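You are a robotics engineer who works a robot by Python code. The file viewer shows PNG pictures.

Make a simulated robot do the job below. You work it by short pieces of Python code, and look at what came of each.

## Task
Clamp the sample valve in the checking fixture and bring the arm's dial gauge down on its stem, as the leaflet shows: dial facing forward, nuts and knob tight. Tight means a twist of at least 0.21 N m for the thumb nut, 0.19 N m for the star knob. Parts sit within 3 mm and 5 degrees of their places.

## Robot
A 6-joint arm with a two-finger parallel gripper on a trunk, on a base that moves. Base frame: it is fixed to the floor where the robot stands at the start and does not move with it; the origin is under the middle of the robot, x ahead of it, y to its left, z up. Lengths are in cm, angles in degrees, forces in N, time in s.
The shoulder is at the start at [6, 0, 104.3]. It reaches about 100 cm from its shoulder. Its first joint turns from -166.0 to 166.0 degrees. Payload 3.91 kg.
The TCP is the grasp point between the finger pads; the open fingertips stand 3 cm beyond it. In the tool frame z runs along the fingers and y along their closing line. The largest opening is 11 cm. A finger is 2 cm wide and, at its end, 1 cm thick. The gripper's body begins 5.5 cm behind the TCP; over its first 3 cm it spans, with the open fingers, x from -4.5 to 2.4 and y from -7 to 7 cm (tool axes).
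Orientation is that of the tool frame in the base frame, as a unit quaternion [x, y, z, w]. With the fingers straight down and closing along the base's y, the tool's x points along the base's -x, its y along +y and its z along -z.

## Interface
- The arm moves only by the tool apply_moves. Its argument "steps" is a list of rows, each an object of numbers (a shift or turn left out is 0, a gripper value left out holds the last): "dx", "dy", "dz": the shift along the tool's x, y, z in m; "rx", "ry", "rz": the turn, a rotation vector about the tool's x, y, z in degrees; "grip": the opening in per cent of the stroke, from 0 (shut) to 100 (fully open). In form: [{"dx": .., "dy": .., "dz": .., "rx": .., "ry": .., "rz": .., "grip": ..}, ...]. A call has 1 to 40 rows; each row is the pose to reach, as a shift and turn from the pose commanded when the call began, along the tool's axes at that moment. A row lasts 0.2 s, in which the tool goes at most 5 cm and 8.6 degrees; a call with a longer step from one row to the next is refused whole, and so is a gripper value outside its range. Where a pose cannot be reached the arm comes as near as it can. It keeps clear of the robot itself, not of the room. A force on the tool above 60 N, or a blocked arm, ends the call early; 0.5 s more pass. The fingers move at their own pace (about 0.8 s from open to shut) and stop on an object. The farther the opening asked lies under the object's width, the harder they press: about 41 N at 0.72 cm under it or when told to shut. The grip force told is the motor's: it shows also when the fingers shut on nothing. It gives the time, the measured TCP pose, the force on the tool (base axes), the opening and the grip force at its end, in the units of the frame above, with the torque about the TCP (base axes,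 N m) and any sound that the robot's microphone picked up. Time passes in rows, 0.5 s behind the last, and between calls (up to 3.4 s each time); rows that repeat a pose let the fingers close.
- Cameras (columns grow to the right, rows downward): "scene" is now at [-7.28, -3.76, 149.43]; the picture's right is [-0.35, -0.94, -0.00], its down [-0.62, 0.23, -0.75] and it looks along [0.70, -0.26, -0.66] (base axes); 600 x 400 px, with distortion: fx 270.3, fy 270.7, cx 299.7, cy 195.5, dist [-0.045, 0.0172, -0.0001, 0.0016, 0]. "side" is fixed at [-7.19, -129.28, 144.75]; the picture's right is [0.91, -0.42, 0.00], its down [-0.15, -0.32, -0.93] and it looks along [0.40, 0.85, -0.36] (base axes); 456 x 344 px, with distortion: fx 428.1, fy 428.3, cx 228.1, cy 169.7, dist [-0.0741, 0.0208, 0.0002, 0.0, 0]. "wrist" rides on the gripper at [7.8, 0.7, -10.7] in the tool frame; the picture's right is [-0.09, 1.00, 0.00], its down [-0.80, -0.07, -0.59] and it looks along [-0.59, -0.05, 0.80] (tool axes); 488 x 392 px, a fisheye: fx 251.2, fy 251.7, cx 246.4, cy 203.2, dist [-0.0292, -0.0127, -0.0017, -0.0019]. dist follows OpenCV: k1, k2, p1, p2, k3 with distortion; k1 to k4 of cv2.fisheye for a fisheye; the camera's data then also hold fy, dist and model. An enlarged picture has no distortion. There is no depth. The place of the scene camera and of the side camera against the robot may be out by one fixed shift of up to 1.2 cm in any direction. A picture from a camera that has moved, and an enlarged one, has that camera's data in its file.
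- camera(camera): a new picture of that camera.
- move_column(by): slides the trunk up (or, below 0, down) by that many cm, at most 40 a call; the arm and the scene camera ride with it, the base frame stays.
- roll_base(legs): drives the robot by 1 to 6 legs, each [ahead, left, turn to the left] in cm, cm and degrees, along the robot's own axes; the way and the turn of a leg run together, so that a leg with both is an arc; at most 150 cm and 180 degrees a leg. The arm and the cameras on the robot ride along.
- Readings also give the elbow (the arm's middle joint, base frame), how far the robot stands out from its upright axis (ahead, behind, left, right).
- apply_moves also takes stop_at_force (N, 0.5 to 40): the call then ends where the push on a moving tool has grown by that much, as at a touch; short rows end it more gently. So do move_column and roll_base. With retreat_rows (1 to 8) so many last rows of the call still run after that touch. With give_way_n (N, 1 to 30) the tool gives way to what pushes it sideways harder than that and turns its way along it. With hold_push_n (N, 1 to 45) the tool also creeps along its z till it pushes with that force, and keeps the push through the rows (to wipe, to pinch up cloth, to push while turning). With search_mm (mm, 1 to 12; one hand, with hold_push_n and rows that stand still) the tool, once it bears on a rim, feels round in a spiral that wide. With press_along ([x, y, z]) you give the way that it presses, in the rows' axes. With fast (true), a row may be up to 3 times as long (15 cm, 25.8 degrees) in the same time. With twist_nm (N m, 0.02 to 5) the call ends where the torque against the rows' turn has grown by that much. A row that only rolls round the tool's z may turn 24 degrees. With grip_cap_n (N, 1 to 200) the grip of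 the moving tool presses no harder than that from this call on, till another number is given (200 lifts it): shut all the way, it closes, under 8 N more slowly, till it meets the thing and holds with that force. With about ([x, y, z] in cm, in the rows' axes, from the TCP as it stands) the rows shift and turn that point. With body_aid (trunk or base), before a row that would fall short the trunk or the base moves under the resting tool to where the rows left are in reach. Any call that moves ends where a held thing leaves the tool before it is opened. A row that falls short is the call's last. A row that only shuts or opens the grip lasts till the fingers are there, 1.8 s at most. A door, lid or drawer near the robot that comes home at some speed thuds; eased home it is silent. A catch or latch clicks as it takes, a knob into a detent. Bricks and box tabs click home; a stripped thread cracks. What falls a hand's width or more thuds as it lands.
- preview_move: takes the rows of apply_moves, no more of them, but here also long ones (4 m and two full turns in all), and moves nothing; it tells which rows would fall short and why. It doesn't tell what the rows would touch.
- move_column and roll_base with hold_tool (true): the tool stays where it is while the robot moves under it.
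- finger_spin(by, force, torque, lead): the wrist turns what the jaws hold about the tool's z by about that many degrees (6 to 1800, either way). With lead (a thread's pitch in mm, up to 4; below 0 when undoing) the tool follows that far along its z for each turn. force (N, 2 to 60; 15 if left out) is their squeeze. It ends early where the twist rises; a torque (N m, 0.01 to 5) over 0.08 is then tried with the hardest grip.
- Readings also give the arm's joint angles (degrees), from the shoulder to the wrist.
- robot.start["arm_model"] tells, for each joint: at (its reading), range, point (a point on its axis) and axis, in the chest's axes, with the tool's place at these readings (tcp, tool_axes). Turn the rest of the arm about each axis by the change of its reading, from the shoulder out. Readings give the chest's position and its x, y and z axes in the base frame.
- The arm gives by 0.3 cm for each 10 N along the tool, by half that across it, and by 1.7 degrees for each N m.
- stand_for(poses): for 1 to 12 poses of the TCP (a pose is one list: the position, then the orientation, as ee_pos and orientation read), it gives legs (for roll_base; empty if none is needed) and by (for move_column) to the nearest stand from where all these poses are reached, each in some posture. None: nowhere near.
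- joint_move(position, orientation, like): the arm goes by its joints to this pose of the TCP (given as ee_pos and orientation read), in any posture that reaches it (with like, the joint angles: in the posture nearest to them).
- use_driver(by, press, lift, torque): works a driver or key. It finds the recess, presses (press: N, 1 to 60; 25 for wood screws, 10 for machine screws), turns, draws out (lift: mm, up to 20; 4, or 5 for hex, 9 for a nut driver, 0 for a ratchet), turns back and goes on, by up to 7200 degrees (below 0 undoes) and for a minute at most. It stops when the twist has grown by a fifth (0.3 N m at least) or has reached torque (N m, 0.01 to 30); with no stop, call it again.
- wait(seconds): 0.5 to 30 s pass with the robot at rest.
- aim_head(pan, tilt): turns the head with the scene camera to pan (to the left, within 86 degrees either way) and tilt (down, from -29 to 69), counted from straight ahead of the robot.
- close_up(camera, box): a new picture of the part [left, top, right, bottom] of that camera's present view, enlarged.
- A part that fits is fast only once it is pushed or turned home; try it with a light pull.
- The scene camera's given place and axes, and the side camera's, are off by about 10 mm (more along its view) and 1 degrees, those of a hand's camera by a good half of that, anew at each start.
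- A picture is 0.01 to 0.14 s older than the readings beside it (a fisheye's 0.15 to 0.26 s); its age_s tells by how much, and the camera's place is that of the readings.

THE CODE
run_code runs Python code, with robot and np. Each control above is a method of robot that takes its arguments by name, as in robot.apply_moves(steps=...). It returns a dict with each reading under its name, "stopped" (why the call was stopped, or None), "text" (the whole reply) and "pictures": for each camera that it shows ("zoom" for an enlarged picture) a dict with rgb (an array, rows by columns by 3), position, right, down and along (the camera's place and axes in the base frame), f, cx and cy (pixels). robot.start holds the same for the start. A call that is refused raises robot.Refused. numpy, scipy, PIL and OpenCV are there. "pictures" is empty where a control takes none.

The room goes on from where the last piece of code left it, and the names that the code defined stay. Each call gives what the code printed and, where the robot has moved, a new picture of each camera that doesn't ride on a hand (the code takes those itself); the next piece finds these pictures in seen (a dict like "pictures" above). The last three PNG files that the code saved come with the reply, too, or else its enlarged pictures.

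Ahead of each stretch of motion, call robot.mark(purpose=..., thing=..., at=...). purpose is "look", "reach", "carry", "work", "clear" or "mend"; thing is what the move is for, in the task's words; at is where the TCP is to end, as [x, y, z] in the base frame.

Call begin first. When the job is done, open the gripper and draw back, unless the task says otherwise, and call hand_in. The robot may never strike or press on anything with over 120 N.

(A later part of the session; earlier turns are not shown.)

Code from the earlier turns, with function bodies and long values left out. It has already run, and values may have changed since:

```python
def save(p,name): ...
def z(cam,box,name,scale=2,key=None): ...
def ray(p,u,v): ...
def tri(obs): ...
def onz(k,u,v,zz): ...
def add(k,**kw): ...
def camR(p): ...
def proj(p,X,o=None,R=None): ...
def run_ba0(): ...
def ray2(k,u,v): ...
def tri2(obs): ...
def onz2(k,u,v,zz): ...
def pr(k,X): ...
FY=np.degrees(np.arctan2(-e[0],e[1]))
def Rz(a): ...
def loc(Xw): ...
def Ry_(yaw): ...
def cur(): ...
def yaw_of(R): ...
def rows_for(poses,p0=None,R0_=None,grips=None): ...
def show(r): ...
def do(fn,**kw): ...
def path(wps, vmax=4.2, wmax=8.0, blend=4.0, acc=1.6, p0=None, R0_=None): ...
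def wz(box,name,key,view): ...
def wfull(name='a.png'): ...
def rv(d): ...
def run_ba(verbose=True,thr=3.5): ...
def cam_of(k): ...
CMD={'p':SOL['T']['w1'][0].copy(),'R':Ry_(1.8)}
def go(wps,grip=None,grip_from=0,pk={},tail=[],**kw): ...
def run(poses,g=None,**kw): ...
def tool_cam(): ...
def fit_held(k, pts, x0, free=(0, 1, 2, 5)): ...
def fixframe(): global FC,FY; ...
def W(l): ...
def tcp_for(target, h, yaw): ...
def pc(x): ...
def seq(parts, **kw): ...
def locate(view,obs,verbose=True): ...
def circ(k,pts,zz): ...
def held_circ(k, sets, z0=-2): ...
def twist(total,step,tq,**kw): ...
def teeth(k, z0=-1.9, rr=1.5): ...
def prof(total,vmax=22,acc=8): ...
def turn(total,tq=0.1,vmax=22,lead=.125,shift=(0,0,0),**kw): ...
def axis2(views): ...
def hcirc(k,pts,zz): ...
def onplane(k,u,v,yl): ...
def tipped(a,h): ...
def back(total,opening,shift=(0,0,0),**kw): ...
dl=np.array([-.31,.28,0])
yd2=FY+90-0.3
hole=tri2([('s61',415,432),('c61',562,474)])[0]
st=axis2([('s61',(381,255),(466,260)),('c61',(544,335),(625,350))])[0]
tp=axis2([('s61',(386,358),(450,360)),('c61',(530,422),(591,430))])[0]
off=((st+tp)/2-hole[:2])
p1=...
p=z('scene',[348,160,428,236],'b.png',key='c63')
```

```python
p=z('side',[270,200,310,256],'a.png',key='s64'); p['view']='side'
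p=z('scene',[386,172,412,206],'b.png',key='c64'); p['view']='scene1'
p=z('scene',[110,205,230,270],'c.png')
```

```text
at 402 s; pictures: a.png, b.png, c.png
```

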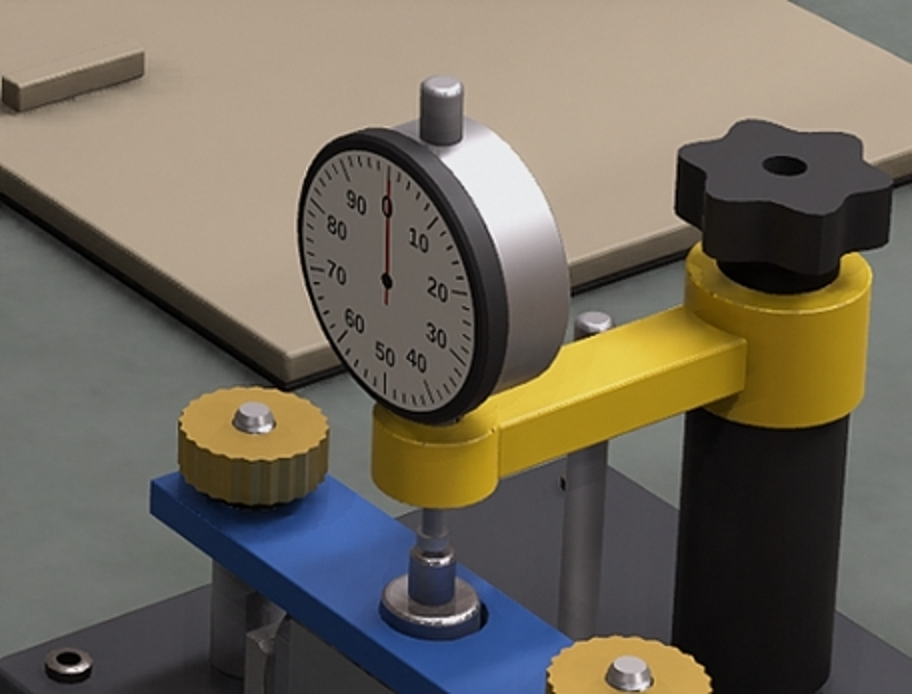

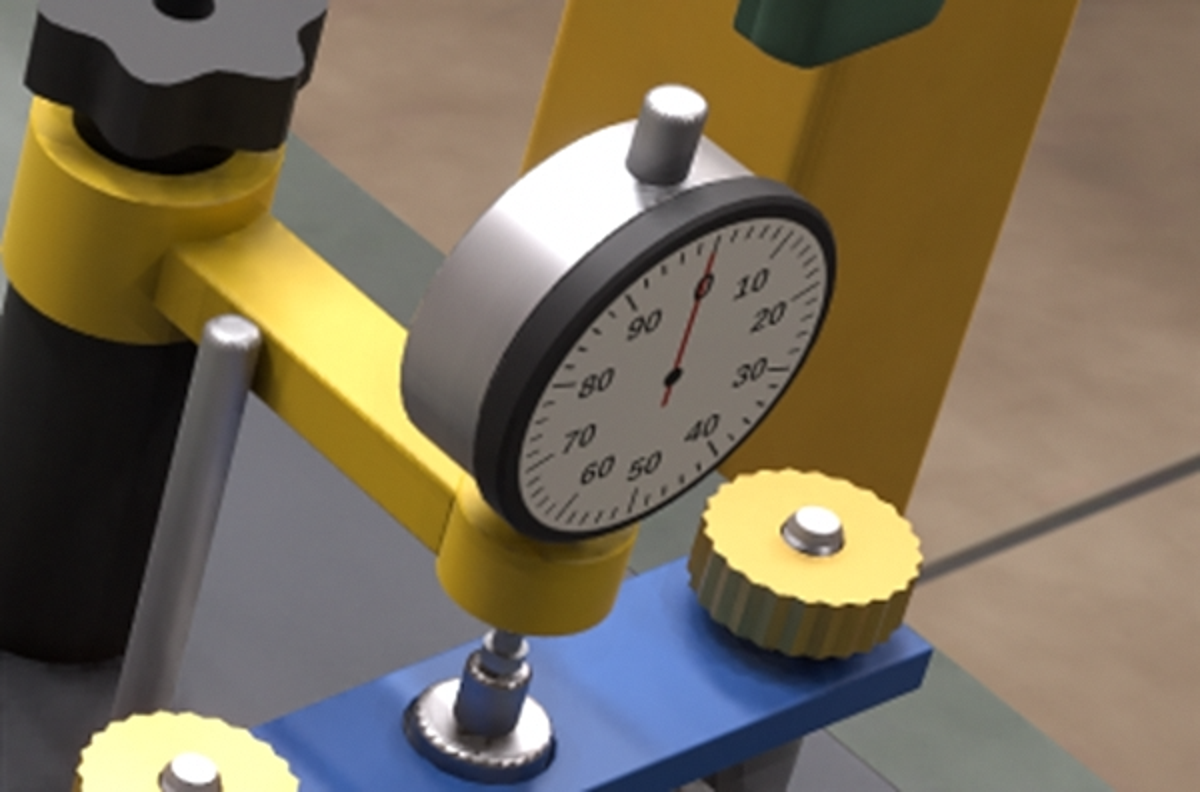

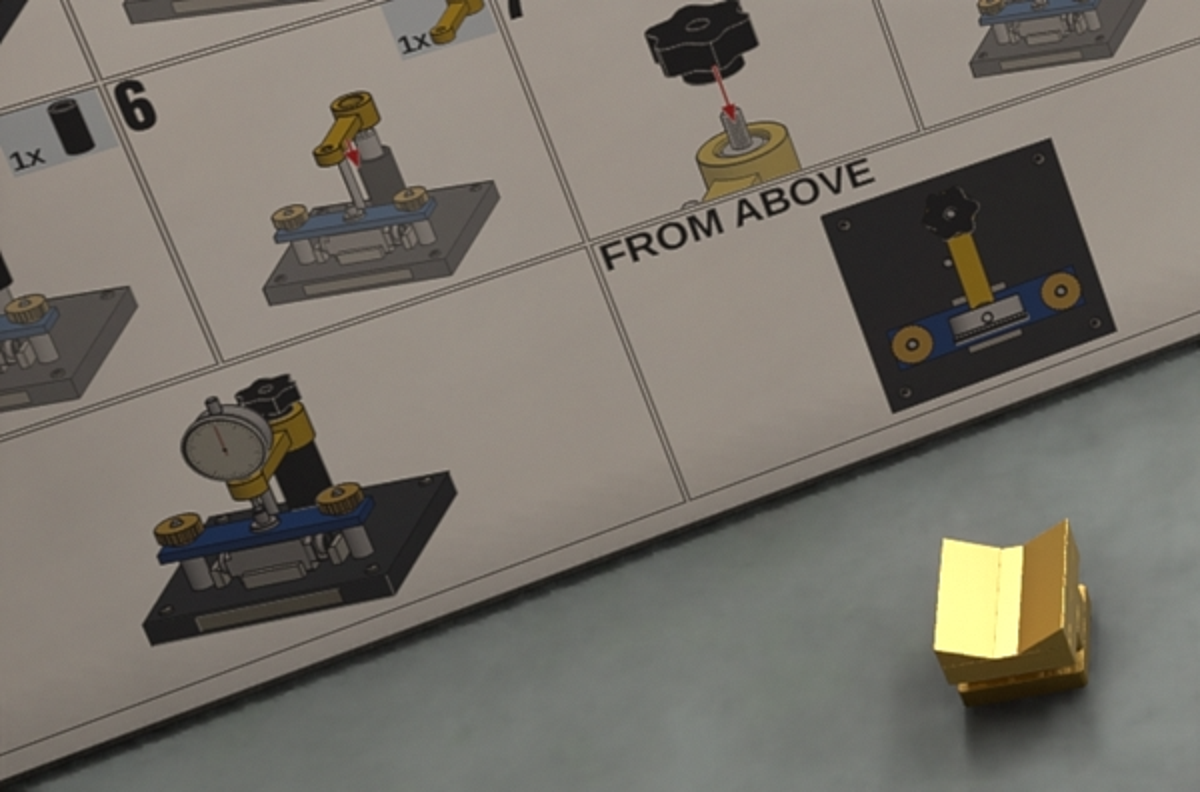

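```python
T_=lambda a,b: loc(tri2([('s64',*a),('c64',*b)])[0])
t20=T_((468,294),(819,287)); t30=T_((465,364),(791,368)); t70=T_((309,268),(526,469)); t80=T_((310,198),(552,385))
e=(t70+t80)-(t20+t30); print('heading vs fixture',np.degrees(np.arctan2(-e[0],e[1])),'roll',np.degrees(np.arctan2(e[2],e[1])))
top=T_((442,84),(675,103)); cen=T_((387,281),(672,377)); print(top,cen)
tp=axis2([('s64',(417,540),(449,541)),('c64',(482,645),(529,651))])[0]; vs=axis2([('s64',(408,580),(456,582)),('c64',(460,700),(524,712))])[0]; print('tip - stem',tp-vs, loc(np.r_[tp,92.3]))
```

```text
heading vs fixture 0.13822791285921074 roll 0.058643974684018677
[-0.08  0.18 15.34] [-1.24  0.14 11.59]
tip - stem [0.02 0.05] [0.11 0.11 5.59]
at 402 s; pictures: none, as the robot has not moved
```

Request:
hand_in()

```text
Handed in.
```

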